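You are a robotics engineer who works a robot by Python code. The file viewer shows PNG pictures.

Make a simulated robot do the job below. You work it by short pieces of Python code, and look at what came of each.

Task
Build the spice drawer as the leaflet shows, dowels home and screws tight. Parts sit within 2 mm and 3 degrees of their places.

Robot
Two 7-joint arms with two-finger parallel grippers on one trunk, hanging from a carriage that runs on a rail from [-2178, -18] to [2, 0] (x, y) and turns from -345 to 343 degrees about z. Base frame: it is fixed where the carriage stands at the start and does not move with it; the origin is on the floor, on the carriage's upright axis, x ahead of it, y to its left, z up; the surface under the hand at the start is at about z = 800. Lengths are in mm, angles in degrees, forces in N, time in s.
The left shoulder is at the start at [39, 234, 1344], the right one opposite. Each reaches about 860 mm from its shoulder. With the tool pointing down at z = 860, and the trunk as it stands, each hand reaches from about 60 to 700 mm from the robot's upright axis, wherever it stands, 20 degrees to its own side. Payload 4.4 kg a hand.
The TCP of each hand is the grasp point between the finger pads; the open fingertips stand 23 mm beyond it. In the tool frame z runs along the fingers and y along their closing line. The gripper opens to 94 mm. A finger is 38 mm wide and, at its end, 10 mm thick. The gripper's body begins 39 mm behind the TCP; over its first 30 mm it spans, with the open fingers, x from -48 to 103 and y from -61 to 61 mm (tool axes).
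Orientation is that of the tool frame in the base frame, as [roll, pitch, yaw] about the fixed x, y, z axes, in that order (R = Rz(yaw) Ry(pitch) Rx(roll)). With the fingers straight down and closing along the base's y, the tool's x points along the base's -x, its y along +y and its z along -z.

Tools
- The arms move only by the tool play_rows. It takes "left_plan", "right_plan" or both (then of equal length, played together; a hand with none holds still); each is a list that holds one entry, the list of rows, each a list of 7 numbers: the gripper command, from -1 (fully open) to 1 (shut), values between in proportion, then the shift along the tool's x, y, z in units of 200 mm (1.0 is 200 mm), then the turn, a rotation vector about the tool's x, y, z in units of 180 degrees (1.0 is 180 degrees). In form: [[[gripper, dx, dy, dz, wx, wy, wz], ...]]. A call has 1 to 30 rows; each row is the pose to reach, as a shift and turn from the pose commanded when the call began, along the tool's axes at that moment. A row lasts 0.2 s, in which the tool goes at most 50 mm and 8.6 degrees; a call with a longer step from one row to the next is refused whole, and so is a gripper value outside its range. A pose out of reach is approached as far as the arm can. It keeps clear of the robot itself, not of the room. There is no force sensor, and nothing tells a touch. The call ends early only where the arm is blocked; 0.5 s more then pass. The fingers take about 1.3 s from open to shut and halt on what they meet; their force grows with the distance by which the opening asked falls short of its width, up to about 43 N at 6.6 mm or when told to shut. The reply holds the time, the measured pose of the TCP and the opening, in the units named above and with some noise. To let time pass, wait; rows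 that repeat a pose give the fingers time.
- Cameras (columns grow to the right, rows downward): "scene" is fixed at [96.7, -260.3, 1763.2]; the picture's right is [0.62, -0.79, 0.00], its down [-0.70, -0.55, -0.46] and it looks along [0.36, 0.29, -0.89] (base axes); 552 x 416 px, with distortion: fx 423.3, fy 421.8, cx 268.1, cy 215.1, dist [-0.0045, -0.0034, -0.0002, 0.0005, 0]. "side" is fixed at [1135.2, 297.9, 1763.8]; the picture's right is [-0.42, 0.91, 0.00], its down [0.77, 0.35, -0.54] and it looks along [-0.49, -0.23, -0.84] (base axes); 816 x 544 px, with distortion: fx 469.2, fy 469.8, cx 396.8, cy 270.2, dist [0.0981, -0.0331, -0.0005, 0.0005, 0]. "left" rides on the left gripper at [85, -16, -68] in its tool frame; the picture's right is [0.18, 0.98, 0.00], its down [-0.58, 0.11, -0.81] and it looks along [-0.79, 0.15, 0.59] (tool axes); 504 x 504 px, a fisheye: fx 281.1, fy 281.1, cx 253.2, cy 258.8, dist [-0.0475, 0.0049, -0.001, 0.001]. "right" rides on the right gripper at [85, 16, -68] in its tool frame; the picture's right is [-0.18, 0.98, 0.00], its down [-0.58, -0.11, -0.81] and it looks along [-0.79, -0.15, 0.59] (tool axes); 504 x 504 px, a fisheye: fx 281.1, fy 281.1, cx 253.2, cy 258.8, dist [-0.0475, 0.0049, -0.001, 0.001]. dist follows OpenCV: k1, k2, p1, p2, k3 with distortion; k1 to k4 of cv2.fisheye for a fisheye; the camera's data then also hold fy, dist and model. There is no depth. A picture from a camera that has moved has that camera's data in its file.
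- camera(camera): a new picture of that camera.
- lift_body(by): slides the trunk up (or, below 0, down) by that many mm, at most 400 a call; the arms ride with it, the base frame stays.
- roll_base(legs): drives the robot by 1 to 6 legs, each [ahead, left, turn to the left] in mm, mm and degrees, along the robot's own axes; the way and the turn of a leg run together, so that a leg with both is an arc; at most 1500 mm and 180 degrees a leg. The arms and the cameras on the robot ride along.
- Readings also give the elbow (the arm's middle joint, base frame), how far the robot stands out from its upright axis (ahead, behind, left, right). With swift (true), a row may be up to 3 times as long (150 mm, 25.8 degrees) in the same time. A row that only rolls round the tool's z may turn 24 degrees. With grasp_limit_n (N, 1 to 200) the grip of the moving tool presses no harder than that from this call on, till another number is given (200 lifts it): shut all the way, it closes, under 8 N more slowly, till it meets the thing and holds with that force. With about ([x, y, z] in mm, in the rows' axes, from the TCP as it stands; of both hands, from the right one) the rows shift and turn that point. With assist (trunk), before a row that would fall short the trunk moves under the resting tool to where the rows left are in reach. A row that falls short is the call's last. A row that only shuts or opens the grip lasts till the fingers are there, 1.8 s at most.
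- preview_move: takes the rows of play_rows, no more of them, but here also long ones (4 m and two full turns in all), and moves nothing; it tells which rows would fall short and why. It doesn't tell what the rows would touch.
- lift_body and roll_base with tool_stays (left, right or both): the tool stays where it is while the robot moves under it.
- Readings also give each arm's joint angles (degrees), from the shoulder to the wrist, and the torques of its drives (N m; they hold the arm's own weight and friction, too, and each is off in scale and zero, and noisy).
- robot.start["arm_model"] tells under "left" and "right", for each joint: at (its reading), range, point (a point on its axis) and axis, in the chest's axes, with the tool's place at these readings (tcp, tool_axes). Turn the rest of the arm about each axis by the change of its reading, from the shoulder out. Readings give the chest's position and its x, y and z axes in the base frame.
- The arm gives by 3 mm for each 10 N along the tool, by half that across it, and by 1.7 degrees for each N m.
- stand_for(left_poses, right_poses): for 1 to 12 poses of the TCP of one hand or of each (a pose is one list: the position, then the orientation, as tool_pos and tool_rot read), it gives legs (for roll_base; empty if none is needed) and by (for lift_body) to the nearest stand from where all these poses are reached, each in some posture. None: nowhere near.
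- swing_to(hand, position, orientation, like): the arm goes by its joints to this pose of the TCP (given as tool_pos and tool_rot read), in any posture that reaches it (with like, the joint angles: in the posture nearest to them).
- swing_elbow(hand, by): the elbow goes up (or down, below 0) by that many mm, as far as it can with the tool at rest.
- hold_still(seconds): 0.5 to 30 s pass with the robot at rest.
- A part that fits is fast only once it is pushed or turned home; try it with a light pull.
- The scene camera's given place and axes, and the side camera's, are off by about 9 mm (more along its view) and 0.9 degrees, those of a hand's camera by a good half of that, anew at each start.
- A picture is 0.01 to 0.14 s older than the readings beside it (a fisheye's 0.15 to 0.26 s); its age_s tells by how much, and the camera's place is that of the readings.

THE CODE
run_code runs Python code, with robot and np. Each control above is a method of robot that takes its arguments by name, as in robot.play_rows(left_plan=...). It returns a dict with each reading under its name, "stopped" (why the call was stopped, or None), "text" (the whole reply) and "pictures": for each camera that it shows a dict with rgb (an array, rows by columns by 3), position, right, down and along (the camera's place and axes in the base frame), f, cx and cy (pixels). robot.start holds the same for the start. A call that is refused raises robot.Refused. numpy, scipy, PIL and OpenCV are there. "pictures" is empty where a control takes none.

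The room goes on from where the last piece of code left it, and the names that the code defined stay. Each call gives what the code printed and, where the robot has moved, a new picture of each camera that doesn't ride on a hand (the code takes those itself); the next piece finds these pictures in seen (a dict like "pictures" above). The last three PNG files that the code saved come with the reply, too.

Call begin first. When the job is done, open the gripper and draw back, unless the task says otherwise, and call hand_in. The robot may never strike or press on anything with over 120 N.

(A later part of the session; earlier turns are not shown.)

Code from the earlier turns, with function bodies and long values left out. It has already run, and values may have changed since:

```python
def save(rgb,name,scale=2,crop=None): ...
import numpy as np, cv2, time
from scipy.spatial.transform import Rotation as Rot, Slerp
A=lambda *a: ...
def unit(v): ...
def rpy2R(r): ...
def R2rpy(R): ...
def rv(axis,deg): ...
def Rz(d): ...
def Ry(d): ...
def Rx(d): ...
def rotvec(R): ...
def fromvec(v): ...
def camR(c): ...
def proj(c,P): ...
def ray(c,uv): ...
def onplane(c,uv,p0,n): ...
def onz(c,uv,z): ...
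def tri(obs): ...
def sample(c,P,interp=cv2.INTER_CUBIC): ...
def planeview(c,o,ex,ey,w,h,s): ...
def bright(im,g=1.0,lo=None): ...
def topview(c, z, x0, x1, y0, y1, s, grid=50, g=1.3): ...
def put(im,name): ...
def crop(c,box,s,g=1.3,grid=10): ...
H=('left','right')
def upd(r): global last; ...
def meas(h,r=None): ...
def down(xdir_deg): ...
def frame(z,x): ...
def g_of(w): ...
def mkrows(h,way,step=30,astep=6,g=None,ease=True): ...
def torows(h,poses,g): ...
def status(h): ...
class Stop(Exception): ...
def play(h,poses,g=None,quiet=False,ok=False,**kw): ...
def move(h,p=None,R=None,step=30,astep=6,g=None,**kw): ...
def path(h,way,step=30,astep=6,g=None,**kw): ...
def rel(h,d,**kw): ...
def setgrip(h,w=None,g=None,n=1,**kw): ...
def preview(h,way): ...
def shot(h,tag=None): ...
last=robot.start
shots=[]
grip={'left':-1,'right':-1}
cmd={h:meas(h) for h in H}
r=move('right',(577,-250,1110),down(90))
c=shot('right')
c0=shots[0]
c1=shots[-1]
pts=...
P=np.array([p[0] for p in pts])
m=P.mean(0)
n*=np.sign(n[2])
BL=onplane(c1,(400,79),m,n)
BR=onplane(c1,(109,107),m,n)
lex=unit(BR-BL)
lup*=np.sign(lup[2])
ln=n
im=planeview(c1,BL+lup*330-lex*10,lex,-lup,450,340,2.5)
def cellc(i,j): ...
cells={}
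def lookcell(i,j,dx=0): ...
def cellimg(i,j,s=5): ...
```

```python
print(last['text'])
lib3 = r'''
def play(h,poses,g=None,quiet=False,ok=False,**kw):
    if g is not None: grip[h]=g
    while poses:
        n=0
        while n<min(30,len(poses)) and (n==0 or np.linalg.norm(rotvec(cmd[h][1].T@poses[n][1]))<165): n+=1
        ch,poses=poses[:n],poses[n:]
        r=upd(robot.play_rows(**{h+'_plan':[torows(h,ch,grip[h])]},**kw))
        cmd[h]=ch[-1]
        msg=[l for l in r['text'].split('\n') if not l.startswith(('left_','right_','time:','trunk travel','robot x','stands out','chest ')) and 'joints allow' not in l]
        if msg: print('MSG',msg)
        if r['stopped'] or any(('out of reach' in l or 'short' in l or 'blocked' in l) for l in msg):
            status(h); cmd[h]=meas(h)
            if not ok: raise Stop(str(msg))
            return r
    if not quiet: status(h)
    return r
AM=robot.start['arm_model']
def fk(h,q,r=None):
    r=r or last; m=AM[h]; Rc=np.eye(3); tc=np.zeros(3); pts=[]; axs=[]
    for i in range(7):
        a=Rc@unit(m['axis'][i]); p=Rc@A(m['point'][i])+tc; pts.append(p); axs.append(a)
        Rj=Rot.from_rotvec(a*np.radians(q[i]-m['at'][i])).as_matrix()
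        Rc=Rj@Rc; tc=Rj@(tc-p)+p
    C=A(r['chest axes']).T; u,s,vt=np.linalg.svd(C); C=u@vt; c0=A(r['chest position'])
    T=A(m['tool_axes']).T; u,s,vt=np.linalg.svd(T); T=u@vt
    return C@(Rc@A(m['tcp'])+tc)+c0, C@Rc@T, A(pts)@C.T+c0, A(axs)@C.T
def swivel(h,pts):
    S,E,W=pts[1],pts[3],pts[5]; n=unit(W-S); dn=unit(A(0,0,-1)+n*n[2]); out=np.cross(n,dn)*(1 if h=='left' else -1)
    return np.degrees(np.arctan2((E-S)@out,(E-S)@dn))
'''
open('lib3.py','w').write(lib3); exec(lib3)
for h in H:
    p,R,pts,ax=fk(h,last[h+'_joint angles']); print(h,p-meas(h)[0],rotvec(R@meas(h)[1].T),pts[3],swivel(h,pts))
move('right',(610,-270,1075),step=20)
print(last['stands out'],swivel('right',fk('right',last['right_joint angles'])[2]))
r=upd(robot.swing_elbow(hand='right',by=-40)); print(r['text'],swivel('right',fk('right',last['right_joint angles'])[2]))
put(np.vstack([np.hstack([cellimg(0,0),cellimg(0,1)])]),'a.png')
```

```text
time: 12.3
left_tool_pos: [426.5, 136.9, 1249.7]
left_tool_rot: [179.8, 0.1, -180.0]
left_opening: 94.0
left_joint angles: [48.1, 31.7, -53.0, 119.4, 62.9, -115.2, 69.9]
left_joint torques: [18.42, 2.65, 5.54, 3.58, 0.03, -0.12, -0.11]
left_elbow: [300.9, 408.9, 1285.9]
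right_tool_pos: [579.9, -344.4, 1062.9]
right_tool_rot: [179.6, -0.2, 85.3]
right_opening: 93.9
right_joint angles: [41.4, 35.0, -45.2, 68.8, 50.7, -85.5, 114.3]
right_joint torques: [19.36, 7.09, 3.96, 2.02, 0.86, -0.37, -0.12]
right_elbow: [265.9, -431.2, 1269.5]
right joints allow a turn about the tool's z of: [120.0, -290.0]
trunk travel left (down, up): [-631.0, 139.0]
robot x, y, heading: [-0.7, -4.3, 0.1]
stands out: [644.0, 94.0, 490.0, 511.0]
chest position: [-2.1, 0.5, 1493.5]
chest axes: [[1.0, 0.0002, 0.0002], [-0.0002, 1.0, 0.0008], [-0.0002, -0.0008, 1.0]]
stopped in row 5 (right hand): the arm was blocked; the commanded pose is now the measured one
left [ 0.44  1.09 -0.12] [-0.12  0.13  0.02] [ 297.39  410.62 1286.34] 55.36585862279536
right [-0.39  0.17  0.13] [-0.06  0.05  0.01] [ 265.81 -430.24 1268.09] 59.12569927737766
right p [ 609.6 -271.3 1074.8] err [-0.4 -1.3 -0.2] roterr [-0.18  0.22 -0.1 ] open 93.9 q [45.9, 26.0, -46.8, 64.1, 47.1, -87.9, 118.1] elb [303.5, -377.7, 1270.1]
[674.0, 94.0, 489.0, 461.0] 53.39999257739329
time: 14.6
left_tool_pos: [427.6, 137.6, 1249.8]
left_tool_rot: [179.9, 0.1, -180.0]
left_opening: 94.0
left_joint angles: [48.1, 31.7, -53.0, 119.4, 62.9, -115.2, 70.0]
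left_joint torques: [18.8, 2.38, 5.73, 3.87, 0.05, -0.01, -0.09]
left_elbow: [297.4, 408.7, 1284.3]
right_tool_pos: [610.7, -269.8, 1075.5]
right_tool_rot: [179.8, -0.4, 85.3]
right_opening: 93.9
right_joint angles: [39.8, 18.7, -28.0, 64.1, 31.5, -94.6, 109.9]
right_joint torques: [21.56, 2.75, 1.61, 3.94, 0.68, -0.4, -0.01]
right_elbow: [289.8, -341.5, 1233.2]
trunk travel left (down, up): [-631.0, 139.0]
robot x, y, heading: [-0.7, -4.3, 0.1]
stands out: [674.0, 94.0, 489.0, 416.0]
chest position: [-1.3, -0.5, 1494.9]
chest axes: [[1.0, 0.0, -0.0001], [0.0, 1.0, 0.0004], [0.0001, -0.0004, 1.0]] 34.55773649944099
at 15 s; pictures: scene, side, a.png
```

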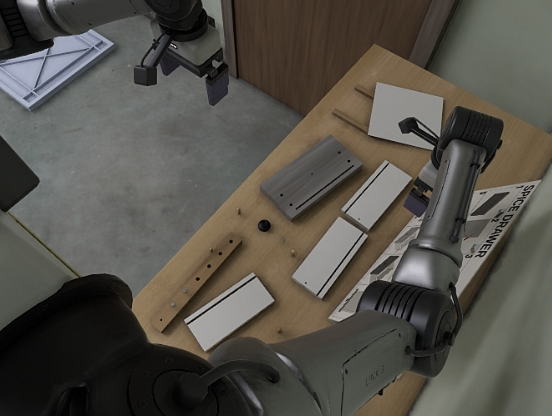

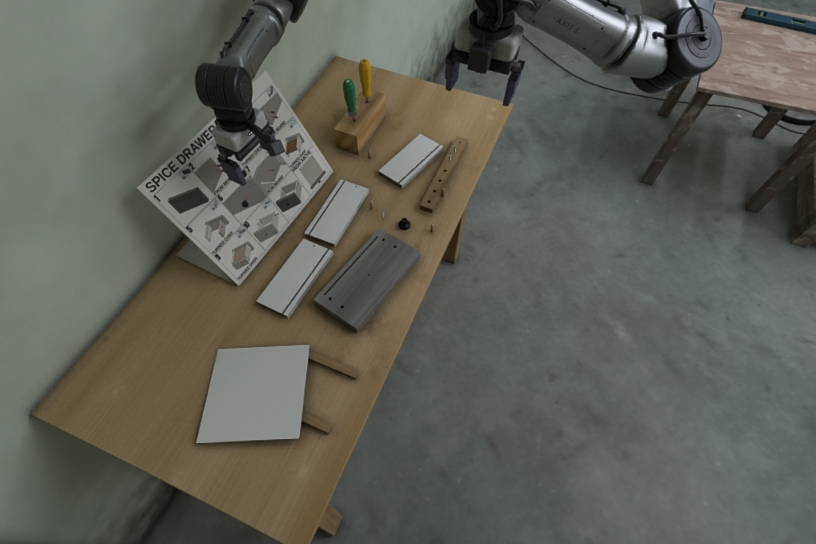

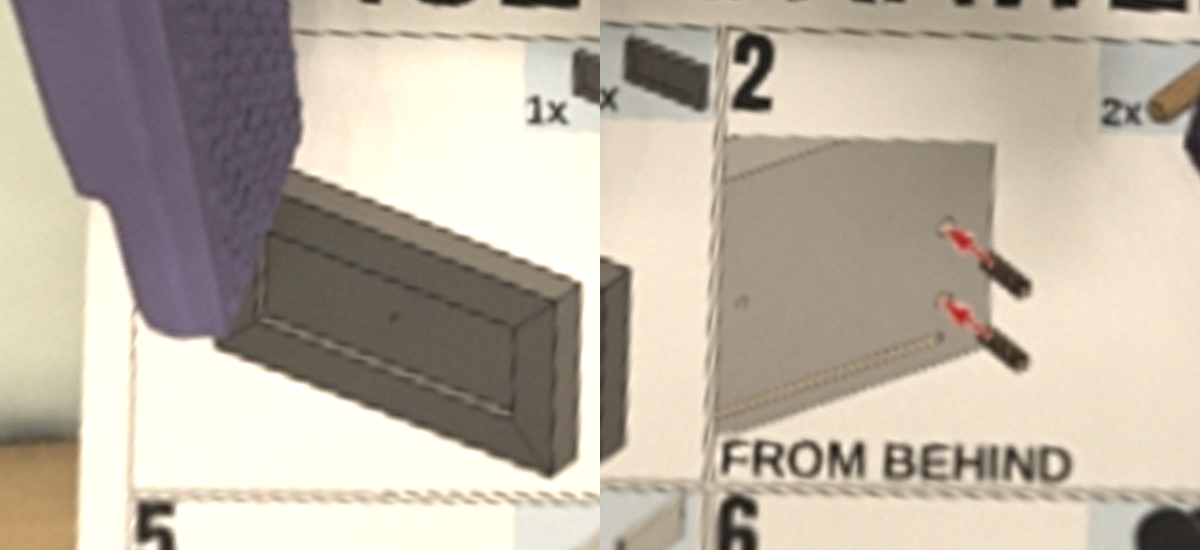

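```python
lib4 = r'''
def ik(h,p,R,q0,sw,r=None):
    q=A(q0).copy()
    for it in range(30):
        P,Q,pts,ax=fk(h,q,r)
        e=np.r_[(p-P)/300,np.radians(rotvec(R@Q.T)),np.radians((sw-swivel(h,pts)+180)%360-180)*0.3]
        if np.linalg.norm(e)<2e-4: break
        J=np.zeros((7,7))
        J[:3]=np.cross(ax,P-pts).T/300; J[3:6]=ax.T
        s0=swivel(h,pts)
        for i in range(4):
            pp=pts.copy(); pp[i+1:]+=1e-4*np.cross(ax[i],pts[i+1:]-pts[i]); J[6,i]=np.radians(swivel(h,pp)-s0)/1e-4*0.3
        dq=np.degrees(J.T@np.linalg.solve(J@J.T+1e-5*np.eye(7),e)); m=np.abs(dq).max()
        q+=dq*min(1,15/m); q[3]=max(q[3],3)
    return q,pts,np.linalg.norm(e[:6])*300
WALL=-515
def leafdist(P):
    d=P-BL; a=np.clip(d@lex,-5,430); b=np.clip(d@lup,0,318)
    return np.linalg.norm(d-np.outer(a,lex)-np.outer(b,lup),axis=1)
def armclear(h,pts):
    s=np.linspace(0,1,8)[:,None]
    up=pts[1]+(pts[3]-pts[1])*s; fo=pts[3]+(pts[5]-pts[3])*s
    rad=np.r_[np.linspace(70,85,8),85,70,60,55,55,55,55,65]
    P=np.vstack([up,fo])
    tb=np.where((P[:,1]<150+rad),P[:,2]-800-rad,999)
    drv=np.linalg.norm(P-np.stack([np.clip(P[:,0],130,260),np.full(len(P),-255),np.clip(P[:,2],800,1040)],1),axis=1)-rad-20
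    return dict(wall=(P[:,1]-rad-WALL).min(),leaf=(leafdist(P)-rad).min(),table=tb.min(),drv=drv.min())
def sim(h,poses,dsw=0,q0=None,sw=None,r=None):
    q=A(last[h+'_joint angles'] if q0 is None else q0); 
    if sw is None: sw=swivel(h,fk(h,q,r)[2])
    out=dict(wall=999,leaf=999,table=999,drv=999); lim=np.full(7,999.); worst=0
    rg=A(AM[h]['range']); qs=[]
    idx=list(range(0,len(poses)-1,2))+[len(poses)-1]
    for k in idx:
        p,R=poses[k]
        q,pts,e=ik(h,p,R,q,sw+dsw,r); worst=max(worst,e); qs.append(q)
        for a,b in armclear(h,pts).items(): out[a]=min(out[a],round(float(b)))
        lim=np.minimum(lim,np.minimum(q-rg[:,0],rg[:,1]-q))
    out.update(res=round(float(worst),1),lim=lim.round(),q=q.round(),sw=round(float(sw)))
    return out
def go(h,p=None,R=None,way=None,step=25,astep=6,g=None,quiet=False,chunk=10,force=False,**kw):
    poses=mkrows(h,way or [(p,R)],step,astep)
    pv=preview(h,poses if len(poses)<=30 else [poses[int(round(i))] for i in np.linspace(0,len(poses)-1,30)])
    if 'every row is in reach' not in pv and kw.get('assist') is None: print('PREVIEW',pv); raise Stop('preview')
    while poses:
        ch,poses=poses[:chunk],poses[chunk:]
        for d in (0,10):
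            o=sim(h,ch,d)
            if min(o['wall'],o['leaf'],o['table'],o['drv'])<12 and not force: print('CLEARANCE',d,o); status(h); raise Stop('clearance')
        play(h,ch,g,quiet=True,**kw)
    if not quiet: status(h)
def status(h):
    p,R=meas(h); pc,Rc=cmd[h]
    print(h[0].upper(),p,'err',(p-pc).round(1),'rerr',rotvec(R@Rc.T).round(1),'open',last[h+'_opening'],'q',A(last[h+'_joint angles']).round().astype(int),'sw',round(swivel(h,fk(h,last[h+'_joint angles'])[2])),'elb',A(last[h+'_elbow']).round().astype(int))
'''
open('lib4.py','w').write(lib4); exec(lib4)
def cellpose(i,j,xmax=650,xmin=470):
    C=cellc(i,j)
    for dd in [0,5,10,15,20,25,30,35,40]:
        R=down(85+dd*(1 if j==0 else -1))
        d=unit(R@A(-0.66,-0.13,0.74))
        t=175/(-d@ln); p=C-d*t-R@A(85,16,-68)
        if xmin<p[0]<xmax: break
    return p,R
for i in range(3):
  for j in range(4):
    p,R=cellpose(i,j); print(i,j,p,round((p-BL)@ln),sim('right',mkrows('right',[(p,R)]),10))
```

```text
0 0 [ 713.53 -350.31 1075.68] 76 {'wall': 72, 'leaf': 108, 'table': 372, 'drv': 143, 'res': 25.5, 'lim': array([ 96.,  33., -21.,   8.,  -6.,  25.,  66.]), 'q': array([  74.,   10., -168.,   10.,  170.,  -62.,   46.]), 'sw': 35}
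0 1 [ 639.21 -349.42 1068.64] 68 {'wall': 62, 'leaf': 105, 'table': 366, 'drv': 144, 'res': 0.0, 'lim': array([110.,  46., 111.,  46., 124.,  25.,  61.]), 'q': array([ 48.,  24., -35.,  48.,  40., -86., 102.]), 'sw': 35}
0 2 [ 534.56 -341.48 1071.64] 68 {'wall': 10, 'leaf': 90, 'table': 336, 'drv': 133, 'res': 0.0, 'lim': array([ 94.,  48., 112.,  62., 124.,  18.,  58.]), 'q': array([ 28.,  32., -26.,  82.,  39., -97., 112.]), 'sw': 35}
0 3 [ 470.47 -329.75 1104.71] 89 {'wall': -11, 'leaf': 96, 'table': 324, 'drv': 132, 'res': 0.1, 'lim': array([ 85.,  49., 111.,  44., 124.,  11.,  18.]), 'q': array([  19.,   35.,  -21.,  100.,   40., -104.,  154.]), 'sw': 35}
1 0 [ 714.65 -305.26  995.47] 76 {'wall': 79, 'leaf': 89, 'table': 268, 'drv': 139, 'res': 116.0, 'lim': array([110.,  30.,  45.,   5.,  60.,  27.,  66.]), 'q': array([ 58.,   7., -65.,   7.,  64., -69.,  53.]), 'sw': 35}
1 1 [ 640.33 -304.37  988.43] 68 {'wall': 76, 'leaf': 82, 'table': 285, 'drv': 133, 'res': 0.0, 'lim': array([109.,  36., 107.,  23., 124.,  28.,  60.]), 'q': array([ 51.,  13., -40.,  25.,  40., -70.,  99.]), 'sw': 35}
1 2 [ 535.67 -296.43  991.43] 68 {'wall': 47, 'leaf': 63, 'table': 288, 'drv': 103, 'res': 0.0, 'lim': array([ 94.,  47., 110.,  65., 125.,  25.,  57.]), 'q': array([ 28.,  26., -33.,  71.,  36., -86., 114.]), 'sw': 35}
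1 3 [ 471.59 -284.7  1024.5 ] 89 {'wall': 19, 'leaf': 72, 'table': 305, 'drv': 109, 'res': 0.1, 'lim': array([ 85.,  48., 111.,  52., 125.,  21.,  16.]), 'q': array([ 19.,  30., -29.,  92.,  35., -94., 156.]), 'sw': 35}
2 0 [ 715.76 -260.22  915.26] 76 {'wall': 80, 'leaf': -4, 'table': 195, 'drv': 135, 'res': 232.2, 'lim': array([111.,  26.,  98.,  15., 122.,  29.,  66.]), 'q': array([ 45.,   3.,  49.,  18., -42., -73.,  56.]), 'sw': 35}
2 1 [ 641.45 -259.32  908.23] 68 {'wall': 81, 'leaf': 1, 'table': 185, 'drv': 126, 'res': 164.9, 'lim': array([109.,  25.,  -5.,   1.,  16.,  28.,  59.]), 'q': array([  53.,   10., -152.,    7.,  148.,  -58.,  104.]), 'sw': 35}
2 2 [ 536.79 -251.38  911.23] 68 {'wall': 70, 'leaf': 70, 'table': 208, 'drv': 66, 'res': 0.0, 'lim': array([ 97.,  41., 107.,  52., 125.,  26.,  57.]), 'q': array([ 31.,  18., -40.,  54.,  34., -72., 114.]), 'sw': 35}
2 3 [ 472.71 -239.66  944.29] 89 {'wall': 56, 'leaf': 68, 'table': 241, 'drv': 57, 'res': 0.1, 'lim': array([ 86.,  46., 109.,  66., 125.,  24.,  14.]), 'q': array([ 20.,  25., -38.,  78.,  32., -82., 158.]), 'sw': 35}
at 15 s; pictures: none, as the robot has not moved
```

```python
def cellimg(c,i,j,s=4.5):
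    C=cellc(i,j)+lex*10; return bright(planeview(c,C+lup*50-lex*57,lex,-lup,114,100,s),1.45)
V={}
go('right',(545,-310,1075),down(85)); V[0,2]=shot('right')
go('right',(520,-290,1075),down(55)); V[0,3]=shot('right')
go('right',(520,-275,1000),down(55)); V[1,3]=shot('right')
go('right',(545,-290,995),down(85)); V[1,2]=shot('right')
go('right',(625,-295,995),down(85)); V[1,1]=shot('right')
go('right',(625,-280,1005),down(118)); V[1,0]=shot('right')
put(np.vstack([np.hstack([cellimg(V[k],*k) for k in ks]) for ks in [[(0,2),(0,3),(1,0)],[(1,1),(1,2),(1,3)]]]),'a.png')
```

```text
R [ 545.1 -311.3 1075.6] err [ 0.1 -1.3  0.6] rerr [-0.3 -0.1  0.1] open 93.9 q [  29   26  -24   81   34 -100  112] sw 38 elb [ 229 -389 1209]
CLEARANCE 10 {'wall': 10, 'leaf': 95, 'table': 338, 'drv': 141, 'res': 0.0, 'lim': array([ 95.,  55., 113.,  56., 122.,  18.,  20.]), 'q': array([ 29.,  32., -34.,  88.,  42., -97., 152.]), 'sw': 38}
R [ 545.1 -311.3 1075.6] err [ 0.1 -1.3  0.6] rerr [-0.3 -0.1  0.1] open 93.9 q [  29   26  -24   81   34 -100  112] sw 38 elb [ 229 -389 1209]
Traceback (most recent call last):
  File "code9", line 5, in <module>
    go('right',(520,-290,1075),down(55)); V[0,3]=shot('right')
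    ~~^^^^^^^^^^^^^^^^^^^^^^^^^^^^^^^^^^
Stop: clearance
at 16 s; pictures: scene, side
```

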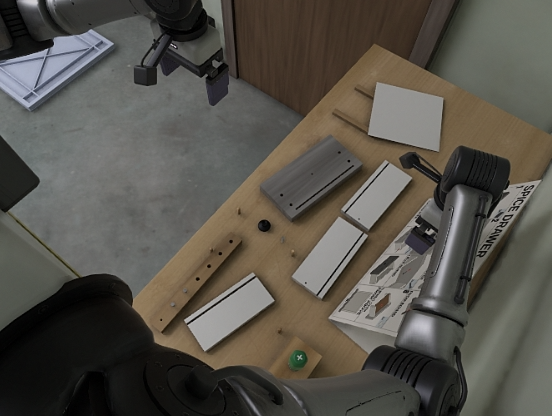

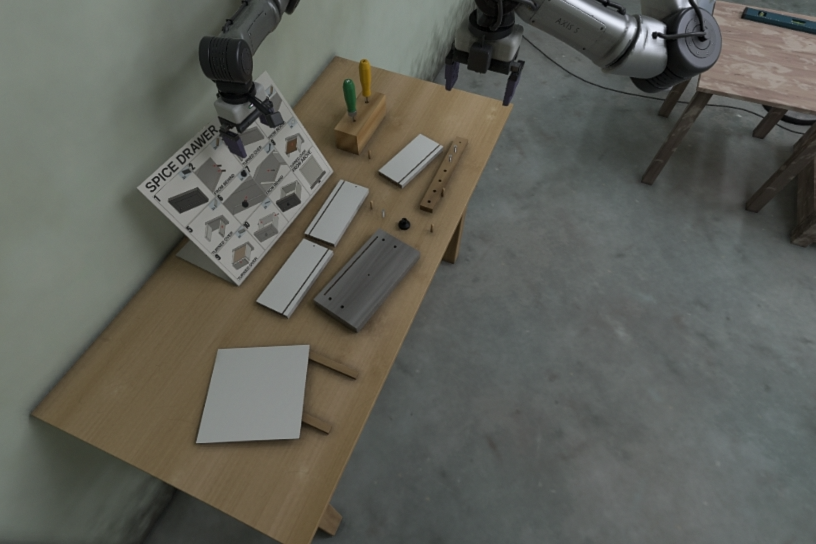

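```python
go('right',(540,-270,1060),down(85))
upd(robot.swing_elbow(hand='right',by=-12)); status('right')
go('right',(510,-275,1070),down(58)); V[0,3]=shot('right')
go('right',(510,-265,1000),down(58)); V[1,3]=shot('right')
go('right',(545,-285,995),down(85)); V[1,2]=shot('right')
go('right',(615,-290,1000),down(85)); V[1,1]=shot('right')
go('right',(615,-275,1005),down(118)); V[1,0]=shot('right')
put(np.vstack([np.hstack([cellimg(V[k],*k) for k in ks]) for ks in [[(0,2),(0,3),(1,0)],[(1,1),(1,2),(1,3)]]]),'a.png')
```

```text
R [ 540.5 -270.7 1061.3] err [ 0.5 -0.7  1.3] rerr [-0.3  0.  -0.3] open 93.9 q [ 28  23 -26  82  31 -99 116] sw 36 elb [ 227 -367 1197]
R [ 540.6 -271.2 1061.4] err [ 0.6 -1.2  1.4] rerr [-0.3  0.1 -0.2] open 93.9 q [  26   19  -20   82   26 -101  111] sw 29 elb [ 226 -348 1188]
R [ 509.8 -274.5 1070.3] err [-0.2  0.5  0.3] rerr [-0.  -0.2 -0.2] open 93.9 q [  21   16  -12   90   19 -107  134] sw 21 elb [ 195 -331 1166]
R [ 509.6 -265.8  999.9] err [-0.4 -0.8 -0.1] rerr [-0.1 -0.1 -0.1] open 93.9 q [ 19  13 -13  80  17 -96 132] sw 21 elb [ 189 -313 1160]
R [ 544.5 -285.3  997.3] err [-0.5 -0.3  2.3] rerr [-0.2  0.   0. ] open 93.9 q [ 26  18 -20  70  24 -90 107] sw 29 elb [ 223 -338 1185]
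R [ 613.8 -290.7 1000.4] err [-1.2 -0.7  0.4] rerr [-0.1  0.  -0.1] open 93.9 q [ 40  13 -21  47  23 -83 101] sw 27 elb [ 296 -309 1230]
R [ 615.3 -276.2 1006.3] err [ 0.3 -1.2  1.3] rerr [-0.1  0.3  0.1] open 93.9 q [ 41  14 -27  48  28 -83  71] sw 32 elb [ 298 -315 1235]
at 24 s; pictures: scene, side, a.png
```

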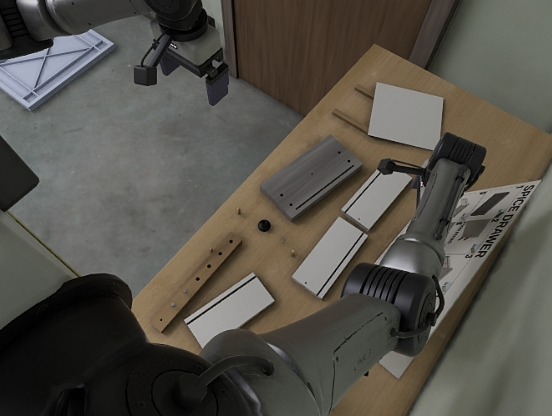

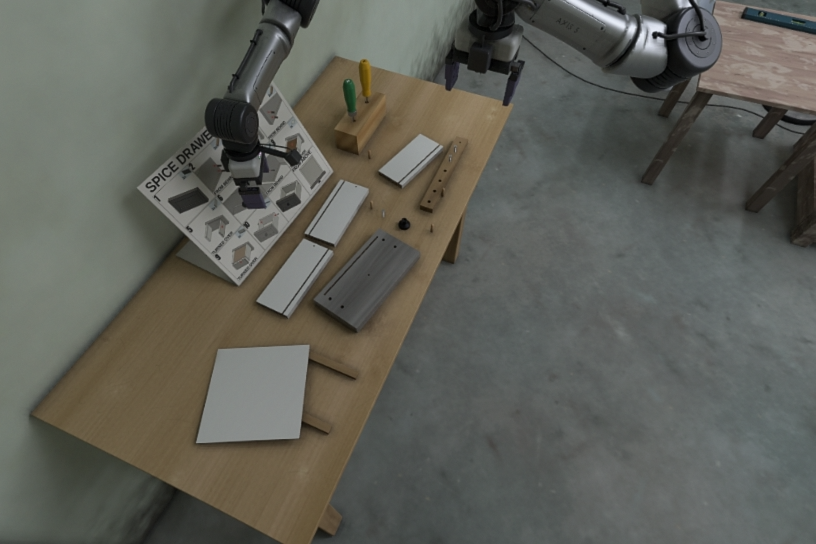

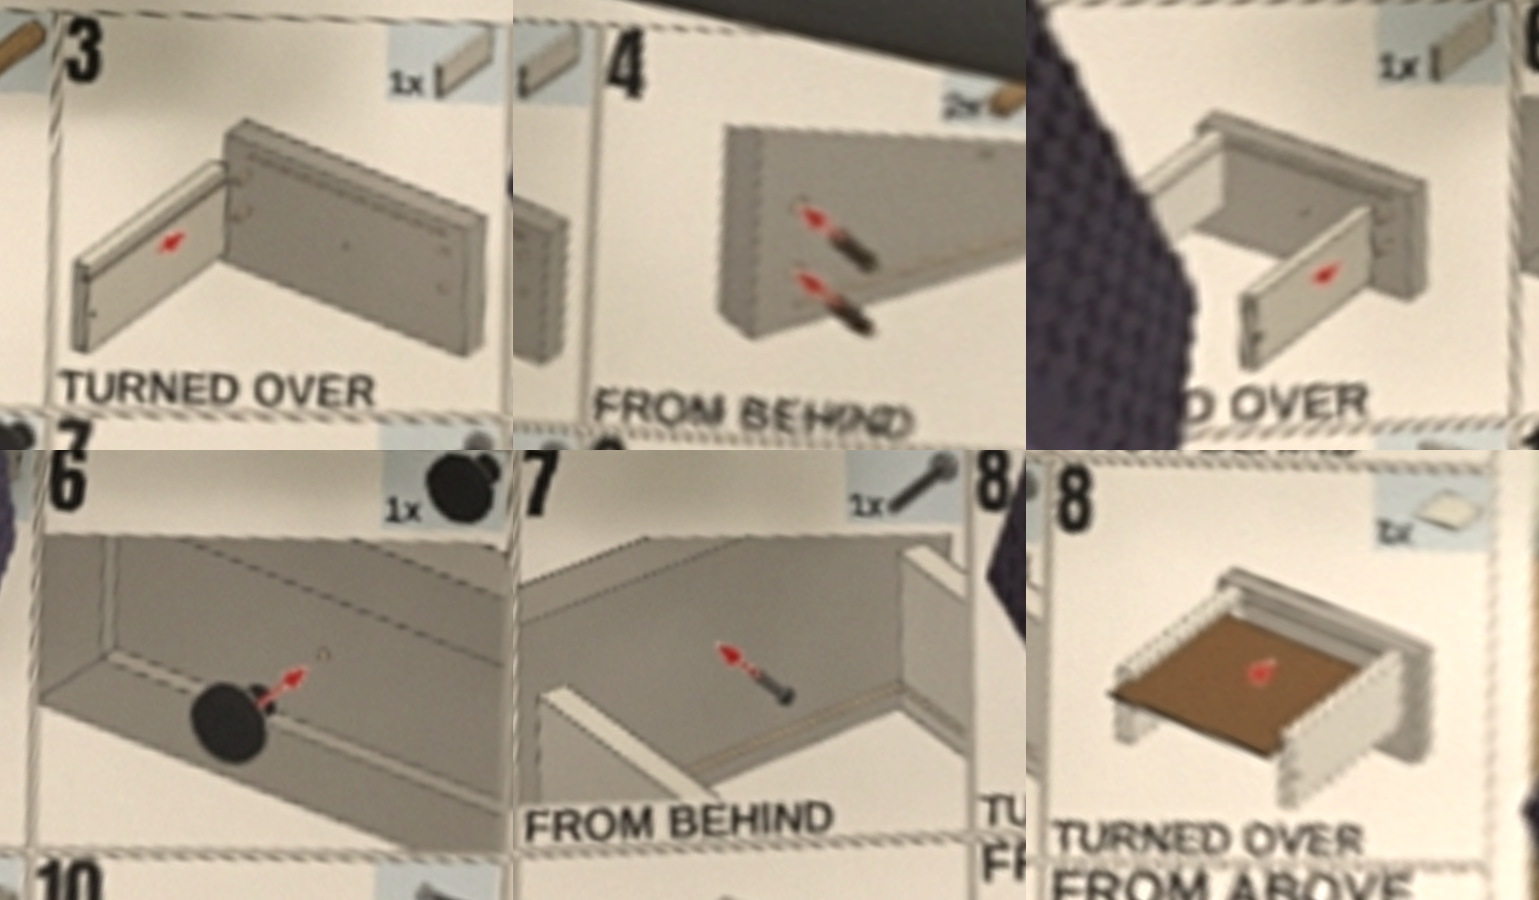

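```python
def lift(by,**kw):
    r=upd(robot.lift_body(by=by,**kw))
    ts=kw.get('tool_stays')
    for h in H:
        if ts not in (h,'both'): cmd[h]=(cmd[h][0]+A(0,0,by),cmd[h][1])
    if r['stopped']: print(r['text']); raise Stop('lift')
    for h in H: status(h)
go('right',(610,-225,1000),down(110))
lift(-50)
go('right',(635,-240,935),down(125)); V[2,0]=shot('right')
go('right',(630,-252,925),down(85)); V[2,1]=shot('right')
go('right',(540,-243,925),down(85)); V[2,2]=shot('right')
go('right',(500,-225,935),down(60)); V[2,3]=shot('right')
put(np.vstack([np.hstack([cellimg(V[k],*k,s=5.5) for k in ks]) for ks in [[(2,0),(2,1)],[(2,2),(2,3)]]]),'a.png')
```

```text
R [ 609.7 -226.2 1000.3] err [-0.3 -1.2  0.3] rerr [-0.4 -0.1 -0.1] open 93.9 q [ 40  11 -28  50  25 -84  84] sw 30 elb [ 296 -290 1225]
L [ 427.7  136.3 1200.7] err [-0.1 -1.   1.6] rerr [0. 0. 0.] open 94.0 q [  48   32  -53  119   63 -115   70] sw 55 elb [ 298  409 1238]
R [ 611.2 -226.6  950.4] err [ 1.2 -1.6  0.4] rerr [-0.3 -0.  -0. ] open 93.9 q [ 40  11 -28  49  25 -83  84] sw 30 elb [ 294 -290 1174]
R [ 634.3 -241.3  934.4] err [-0.7 -1.3 -0.6] rerr [-0.1  0.2  0.1] open 93.9 q [ 47   8 -31  31  28 -74  64] sw 32 elb [ 330 -267 1212]
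R [ 630.1 -252.9  924.7] err [ 0.1 -0.9 -0.3] rerr [-0.4  0.1 -0.2] open 93.9 q [ 46   8 -24  31  23 -74 101] sw 26 elb [ 326 -270 1202]
CLEARANCE 0 {'wall': 118, 'leaf': 66, 'table': 222, 'drv': -1, 'res': 0.1, 'lim': array([ 92.,  33., 123.,  42., 142.,  27.,  63.]), 'q': array([ 26.,  14., -22.,  68.,  21., -88., 109.]), 'sw': 26}
R [ 630.1 -252.9  924.7] err [ 0.1 -0.9 -0.3] rerr [-0.4  0.1 -0.2] open 93.9 q [ 46   8 -24  31  23 -74 101] sw 26 elb [ 326 -270 1202]
Traceback (most recent call last):
  File "code11", line 12, in <module>
    go('right',(540,-243,925),down(85)); V[2,2]=shot('right')
    ~~^^^^^^^^^^^^^^^^^^^^^^^^^^^^^^^^^
Stop: clearance
at 29 s; pictures: scene, side
```

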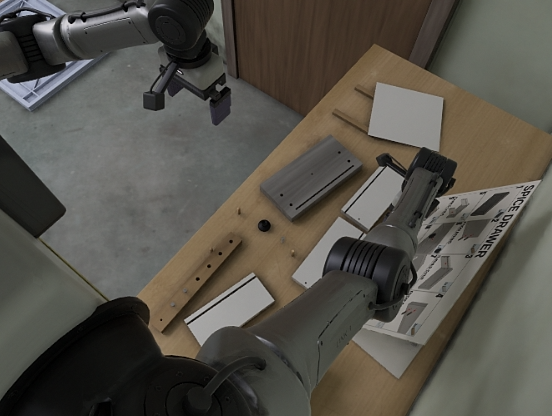

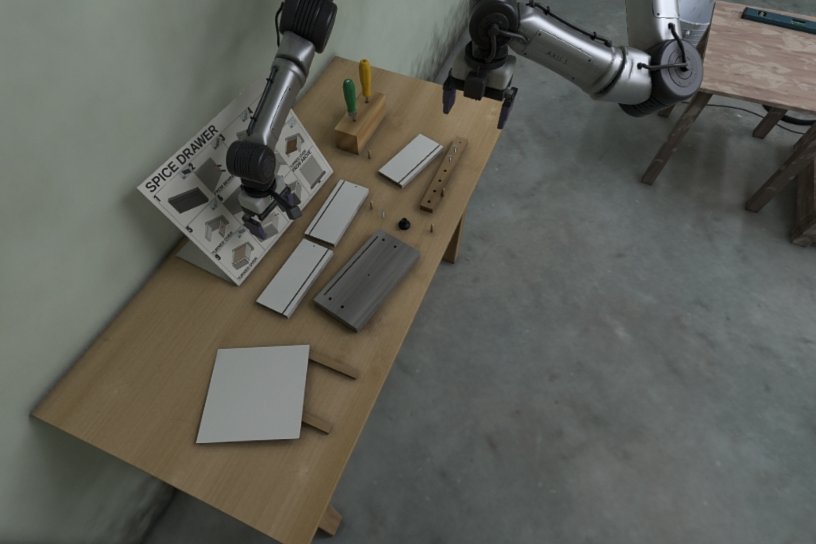

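```python
go('right',(600,-225,935),down(85))
lift(55)
go('right',(550,-243,935),down(80)); V[2,2]=shot('right')
go('right',(520,-225,940),down(50)); V[2,3]=shot('right')
put(np.vstack([np.hstack([cellimg(V[k],*k,s=5.5) for k in ks]) for ks in [[(2,0),(2,1)],[(2,2),(2,3)]]]),'a.png')
```

```text
R [ 600.2 -228.2  935. ] err [ 0.2 -3.2  0. ] rerr [-0.5  0.  -0.1] open 93.9 q [ 37  10 -25  51  22 -83 108] sw 26 elb [ 287 -285 1164]
L [ 426.7  136.4 1253.6] err [-1.1 -0.9 -0.5] rerr [0. 0. 0.] open 94.0 q [  48   32  -53  119   63 -115   70] sw 55 elb [ 298  409 1292]
R [ 599.3 -226.2  989.9] err [-0.7 -1.2 -0.1] rerr [-0.4  0.1 -0.1] open 93.9 q [ 37  10 -26  51  22 -83 108] sw 27 elb [ 288 -288 1222]
R [ 550.2 -245.3  936.1] err [ 0.2 -2.3  1.1] rerr [-0.1  0.2  0.2] open 93.9 q [ 29  12 -24  55  21 -79 112] sw 27 elb [ 239 -298 1189]
R [ 518.6 -227.   940.7] err [-1.4 -2.   0.7] rerr [-0.4  0.   0.1] open 93.9 q [ 22   9 -18  65  14 -84 142] sw 19 elb [ 204 -284 1167]
at 33 s; pictures: scene, side, a.png
```

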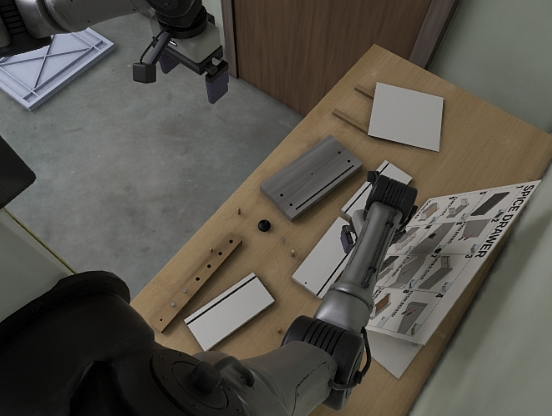

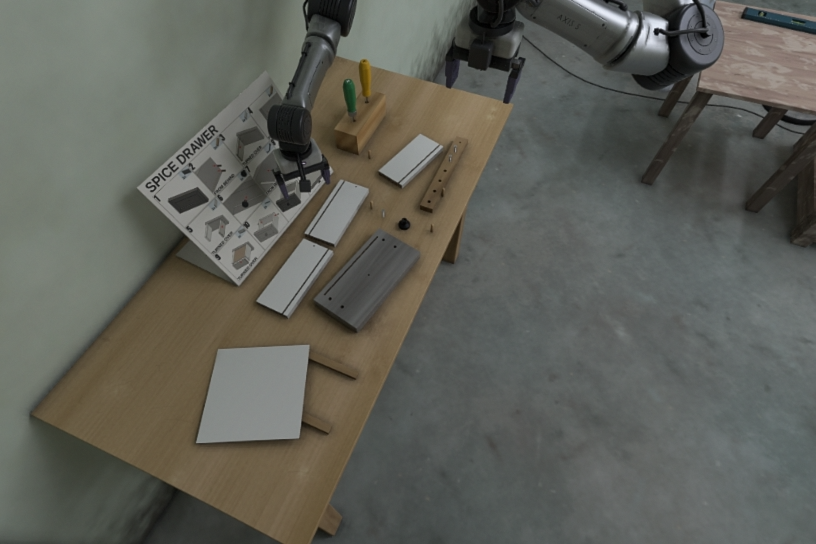

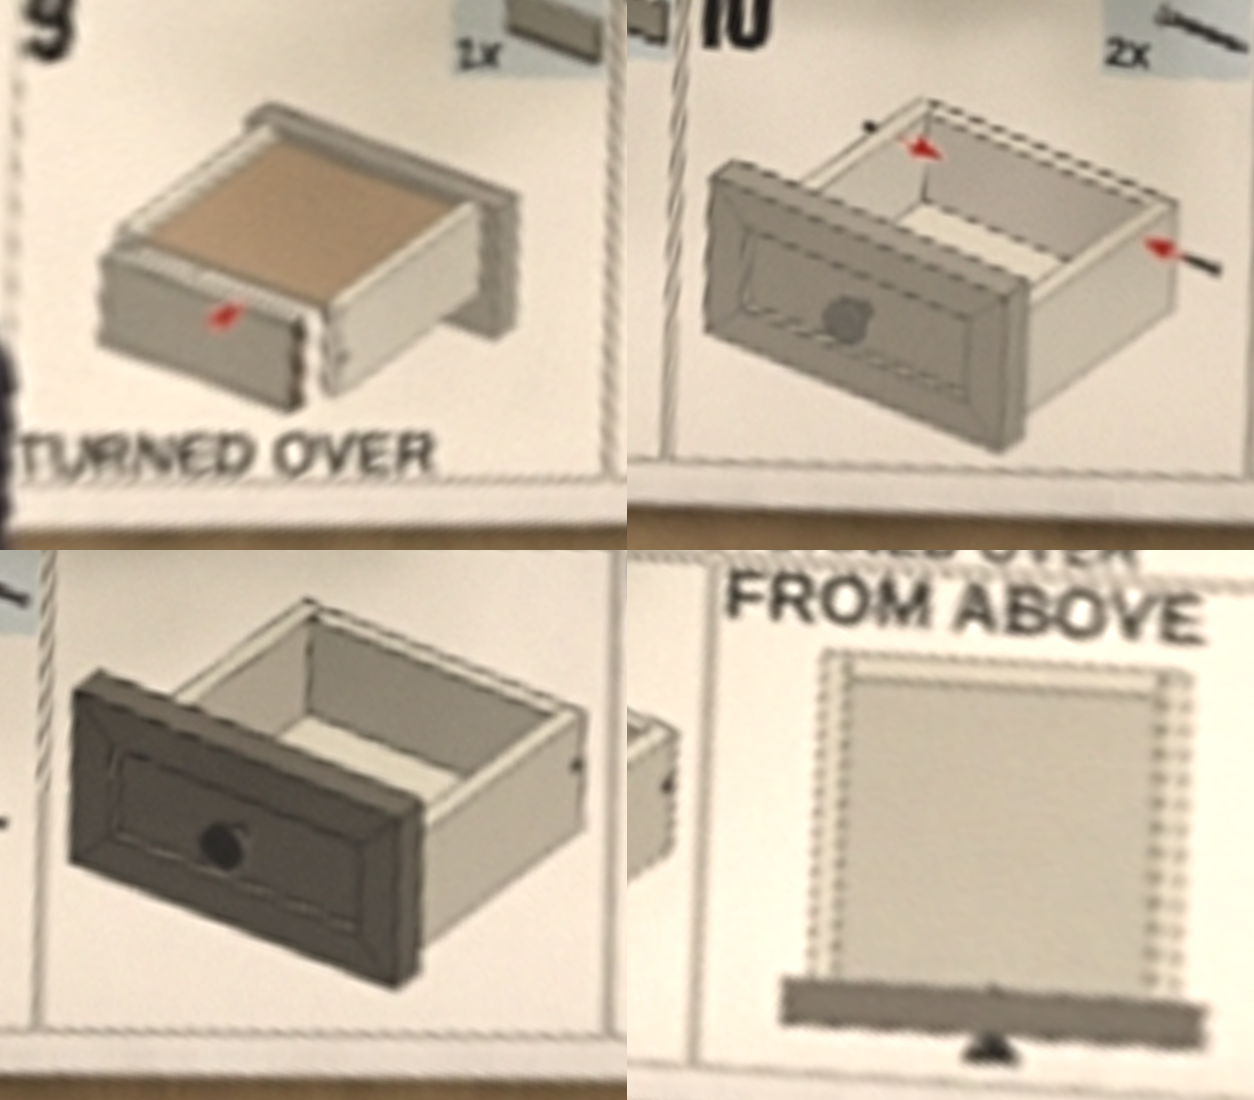

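```python
go('right',(520,-150,960),down(120))
go('right',(520,-100,960),down(180))
go('right',(560,0,940),down(180)); a=shot('right','cal')
go('right',(430,-10,900),down(180)); b=shot('right','cal')
save(bright(a['rgb'],1.4),'a.png',2,(0,0,504,340)); save(bright(b['rgb'],1.4),'b.png',2,(0,0,504,340))
```

```text
R [ 520.9 -151.6  959.5] err [ 0.9 -1.6 -0.5] rerr [-0.3 -0.1 -0. ] open 93.9 q [ 28  12 -38  68  25 -84  89] sw 33 elb [ 234 -295 1181]
R [ 518.4 -100.9  961.1] err [-1.6 -0.9  1.1] rerr [-0.3 -0.   0.2] open 93.9 q [ 34  12 -54  65  34 -80  39] sw 44 elb [ 265 -288 1204]
R [559.   -1.9 940.6] err [-1.  -1.9  0.6] rerr [-0.4  0.  -0.1] open 93.9 q [ 45 -10 -54  26  32 -67  33] sw 37 elb [ 311 -144 1252]
R [429.2 -11.1 899.6] err [-0.8 -1.1 -0.4] rerr [-0.4 -0.1 -0.1] open 93.9 q [ 26   4 -59  64  25 -76  50] sw 35 elb [ 220 -237 1172]
at 42 s; pictures: scene, side, a.png, b.png
```

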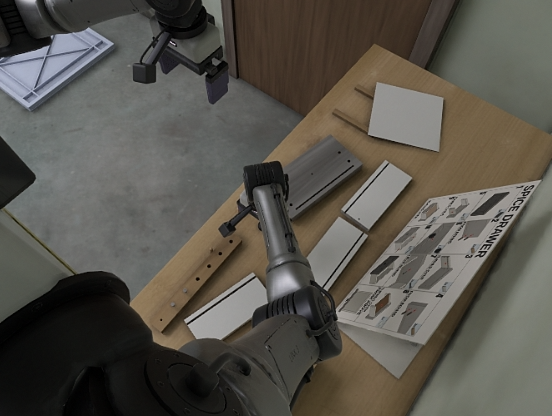

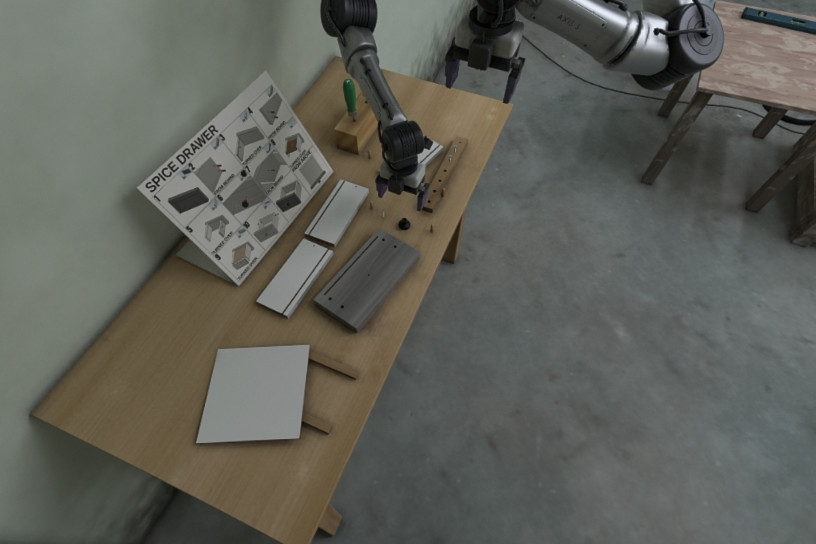

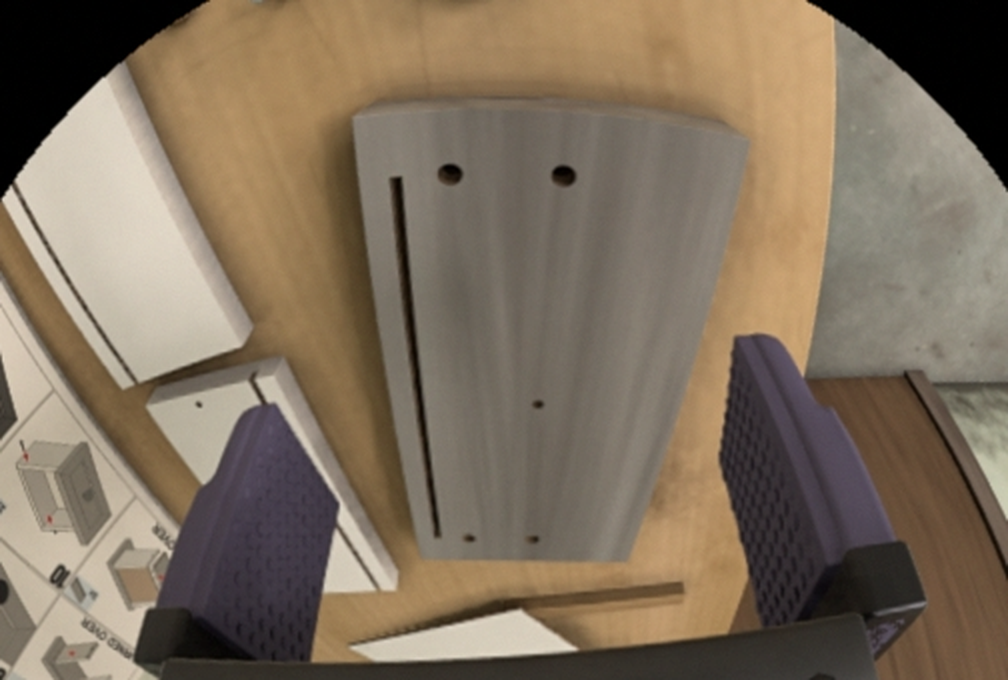

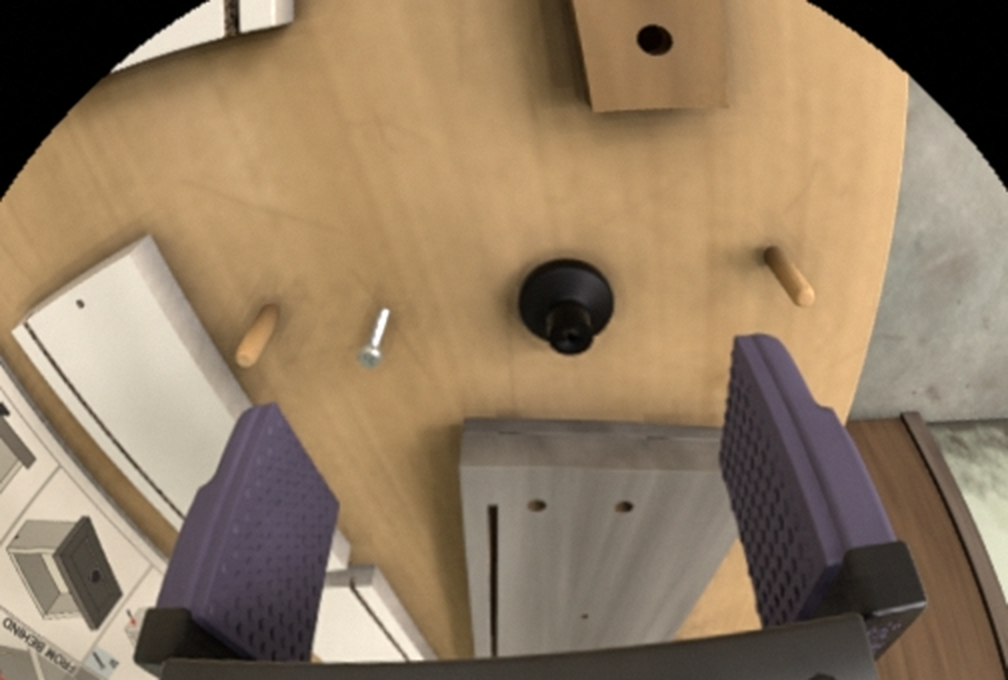

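```python
t=time.time(); L=[]
for i in range(12):
    r=upd(robot.hold_still(seconds=0.5)); c=shot('right'); shots.pop()
    p,R=meas('right'); P,Q,_,_=fk('right',r['right_joint angles'])
    L.append(np.r_[p,rotvec(R@cmd['right'][1].T),P,rotvec(Q@cmd['right'][1].T),r['chest position'],R.T@(c['position']-p),r['right_joint torques']])
L=A(L); print(time.time()-t); print(L.mean(0)); print(L.std(0))
print(L[:,15:18])
print(R.T@camR(c)); print(c['read'], last['time'])
```

```text
22.42057180404663
[ 429.26  -11.21  899.59   -0.4    -0.1    -0.1   428.69  -11.29  900.56   -0.2    -0.03    0.05   -1.6    -0.5  1501.2    84.47   14.18  -67.75   14.47
   -5.18    0.93    3.63    0.74   -0.42   -0.09]
[0.05 0.03 0.03 0.   0.   0.   0.39 0.   0.25 0.   0.04 0.   0.   0.   0.   0.05 0.   0.   0.18 0.14 0.13 0.17 0.02 0.03 0.02]
[[ 84.51  14.18 -67.75]
 [ 84.51  14.18 -67.75]
 [ 84.51  14.18 -67.75]
 [ 84.41  14.18 -67.75]
 [ 84.51  14.18 -67.75]
 [ 84.41  14.18 -67.75]
 [ 84.51  14.18 -67.75]
 [ 84.41  14.18 -67.75]
 [ 84.51  14.18 -67.75]
 [ 84.51  14.18 -67.75]
 [ 84.51  14.18 -67.75]
 [ 84.41  14.18 -67.75]]
[[-0.18 -0.58 -0.79]
 [ 0.98 -0.11 -0.15]
 [-0.   -0.81  0.59]]
{'stopped': None, 'taken': ''} 48.2
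at 48 s; pictures: scene, side
```

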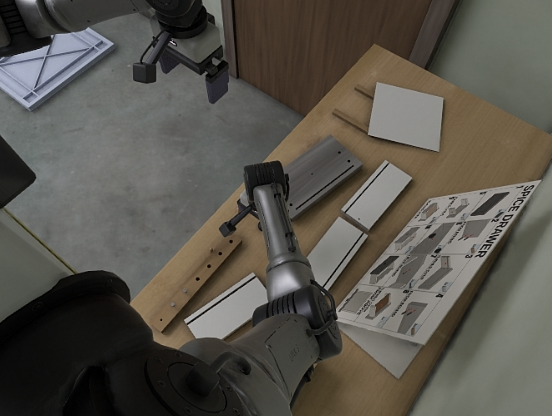

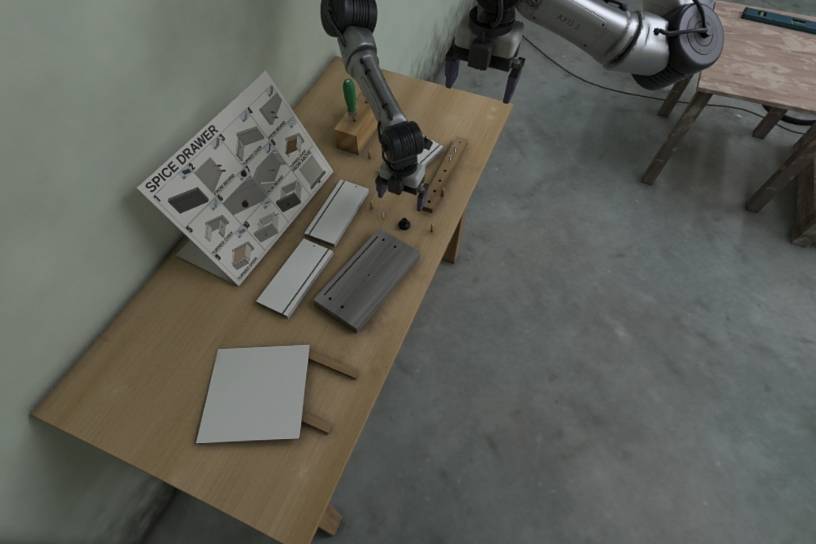

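```python
CAMOFF={'right':A(85,16,-68),'left':A(85,-16,-68)}
def ori(head,tilt=0,roll=0): return down(head)@Ry(tilt)@Rx(roll)
def aim(h,T,R,D,ang=33):
    s=-1 if h=='right' else 1
    d=unit(A(-np.sin(np.radians(ang)),s*0.1,np.cos(np.radians(ang))))
    return A(T)-R@(d*D+CAMOFF[h])
def lowest(p,R,w=47):
    pts=A([[x,y,23] for x in(-19,19) for y in(-w-10,w+10)]+[[x,y,z] for x in(-48,103) for y in(-61,61) for z in(-39,-69)])
    return (p+pts@R.T)[:,2].min()
T=A(560,10,825)
plan=[(T,180,0,0,190,30),(T,180,25,0,170,45),(T,180,-20,0,230,25),(T,150,10,15,200,35),(T,120,0,0,200,30),(T,90,15,0,190,40),(T+A(-100,0,-10),90,0,0,220,30),(T+A(-100,0,-10),135,10,-15,200,35),
(T+A(-60,0,-10),200,0,0,230,25),(T,215,10,-15,200,35),(T,240,0,0,200,30),(T,270,15,0,190,40),(T+A(-100,0,-10),270,0,0,220,30),(T+A(-60,0,0),310,0,0,220,30),(T+A(-60,0,0),345,0,0,220,30),(T+A(-130,0,-10),350,0,0,220,30)]
calp=[]
for T_,hd,ti,ro,D,an in plan:
    R=ori(hd,ti,ro); p=aim('right',T_,R,D,an); calp.append((p,R))
    print(hd,p,round(lowest(p,R)),preview('right',[(p,R)])[:80])
```

```text
180 [550.47  12.91 920.73] 898 right hand would fall short: row 1 (row 1: the arm is stretched; short by 4.0 mm
180 [550.44  10.92 886.4 ] 858 right hand would fall short: row 1 (row 1: the arm is stretched; short by 61.0 m
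180 [501.3   16.89 952.  ] 924 every row is in reach
150 [562.97  41.03 919.45] 880 right hand would fall short: row 1 (row 1: the arm is stretched; short by 65.0 m
120 [556.13  24.51 929.35] 906 right hand would fall short: row 1 (row 1: the arm is stretched; short by 7.0 mm
90 [562.91  25.39 908.66] 882 right hand would fall short: row 1 (row 1: the arm is stretched; short by 21.0 m
90 [465.89  34.45 936.58] 914 every row is in reach
135 [436.37   4.18 911.44] 872 every row is in reach
200 [486.63  12.46 954.42] 931 every row is in reach
215 [561.63 -14.28 921.44] 882 right hand would fall short: row 1 (row 1: the arm is stretched; short by 36.0 m
240 [549.37  -0.61 929.35] 906 every row is in reach
270 [557.09  -5.39 908.66] 882 right hand would fall short: row 1 (row 1: the arm is stretched; short by 37.0 m
270 [454.11 -14.45 936.58] 914 every row is in reach
310 [511.21 -12.52 946.58] 924 every row is in reach
345 [522.1   -2.02 946.58] 924 every row is in reach
350 [453.06  -0.05 936.58] 914 every row is in reach
at 48 s; pictures: scene, side
```

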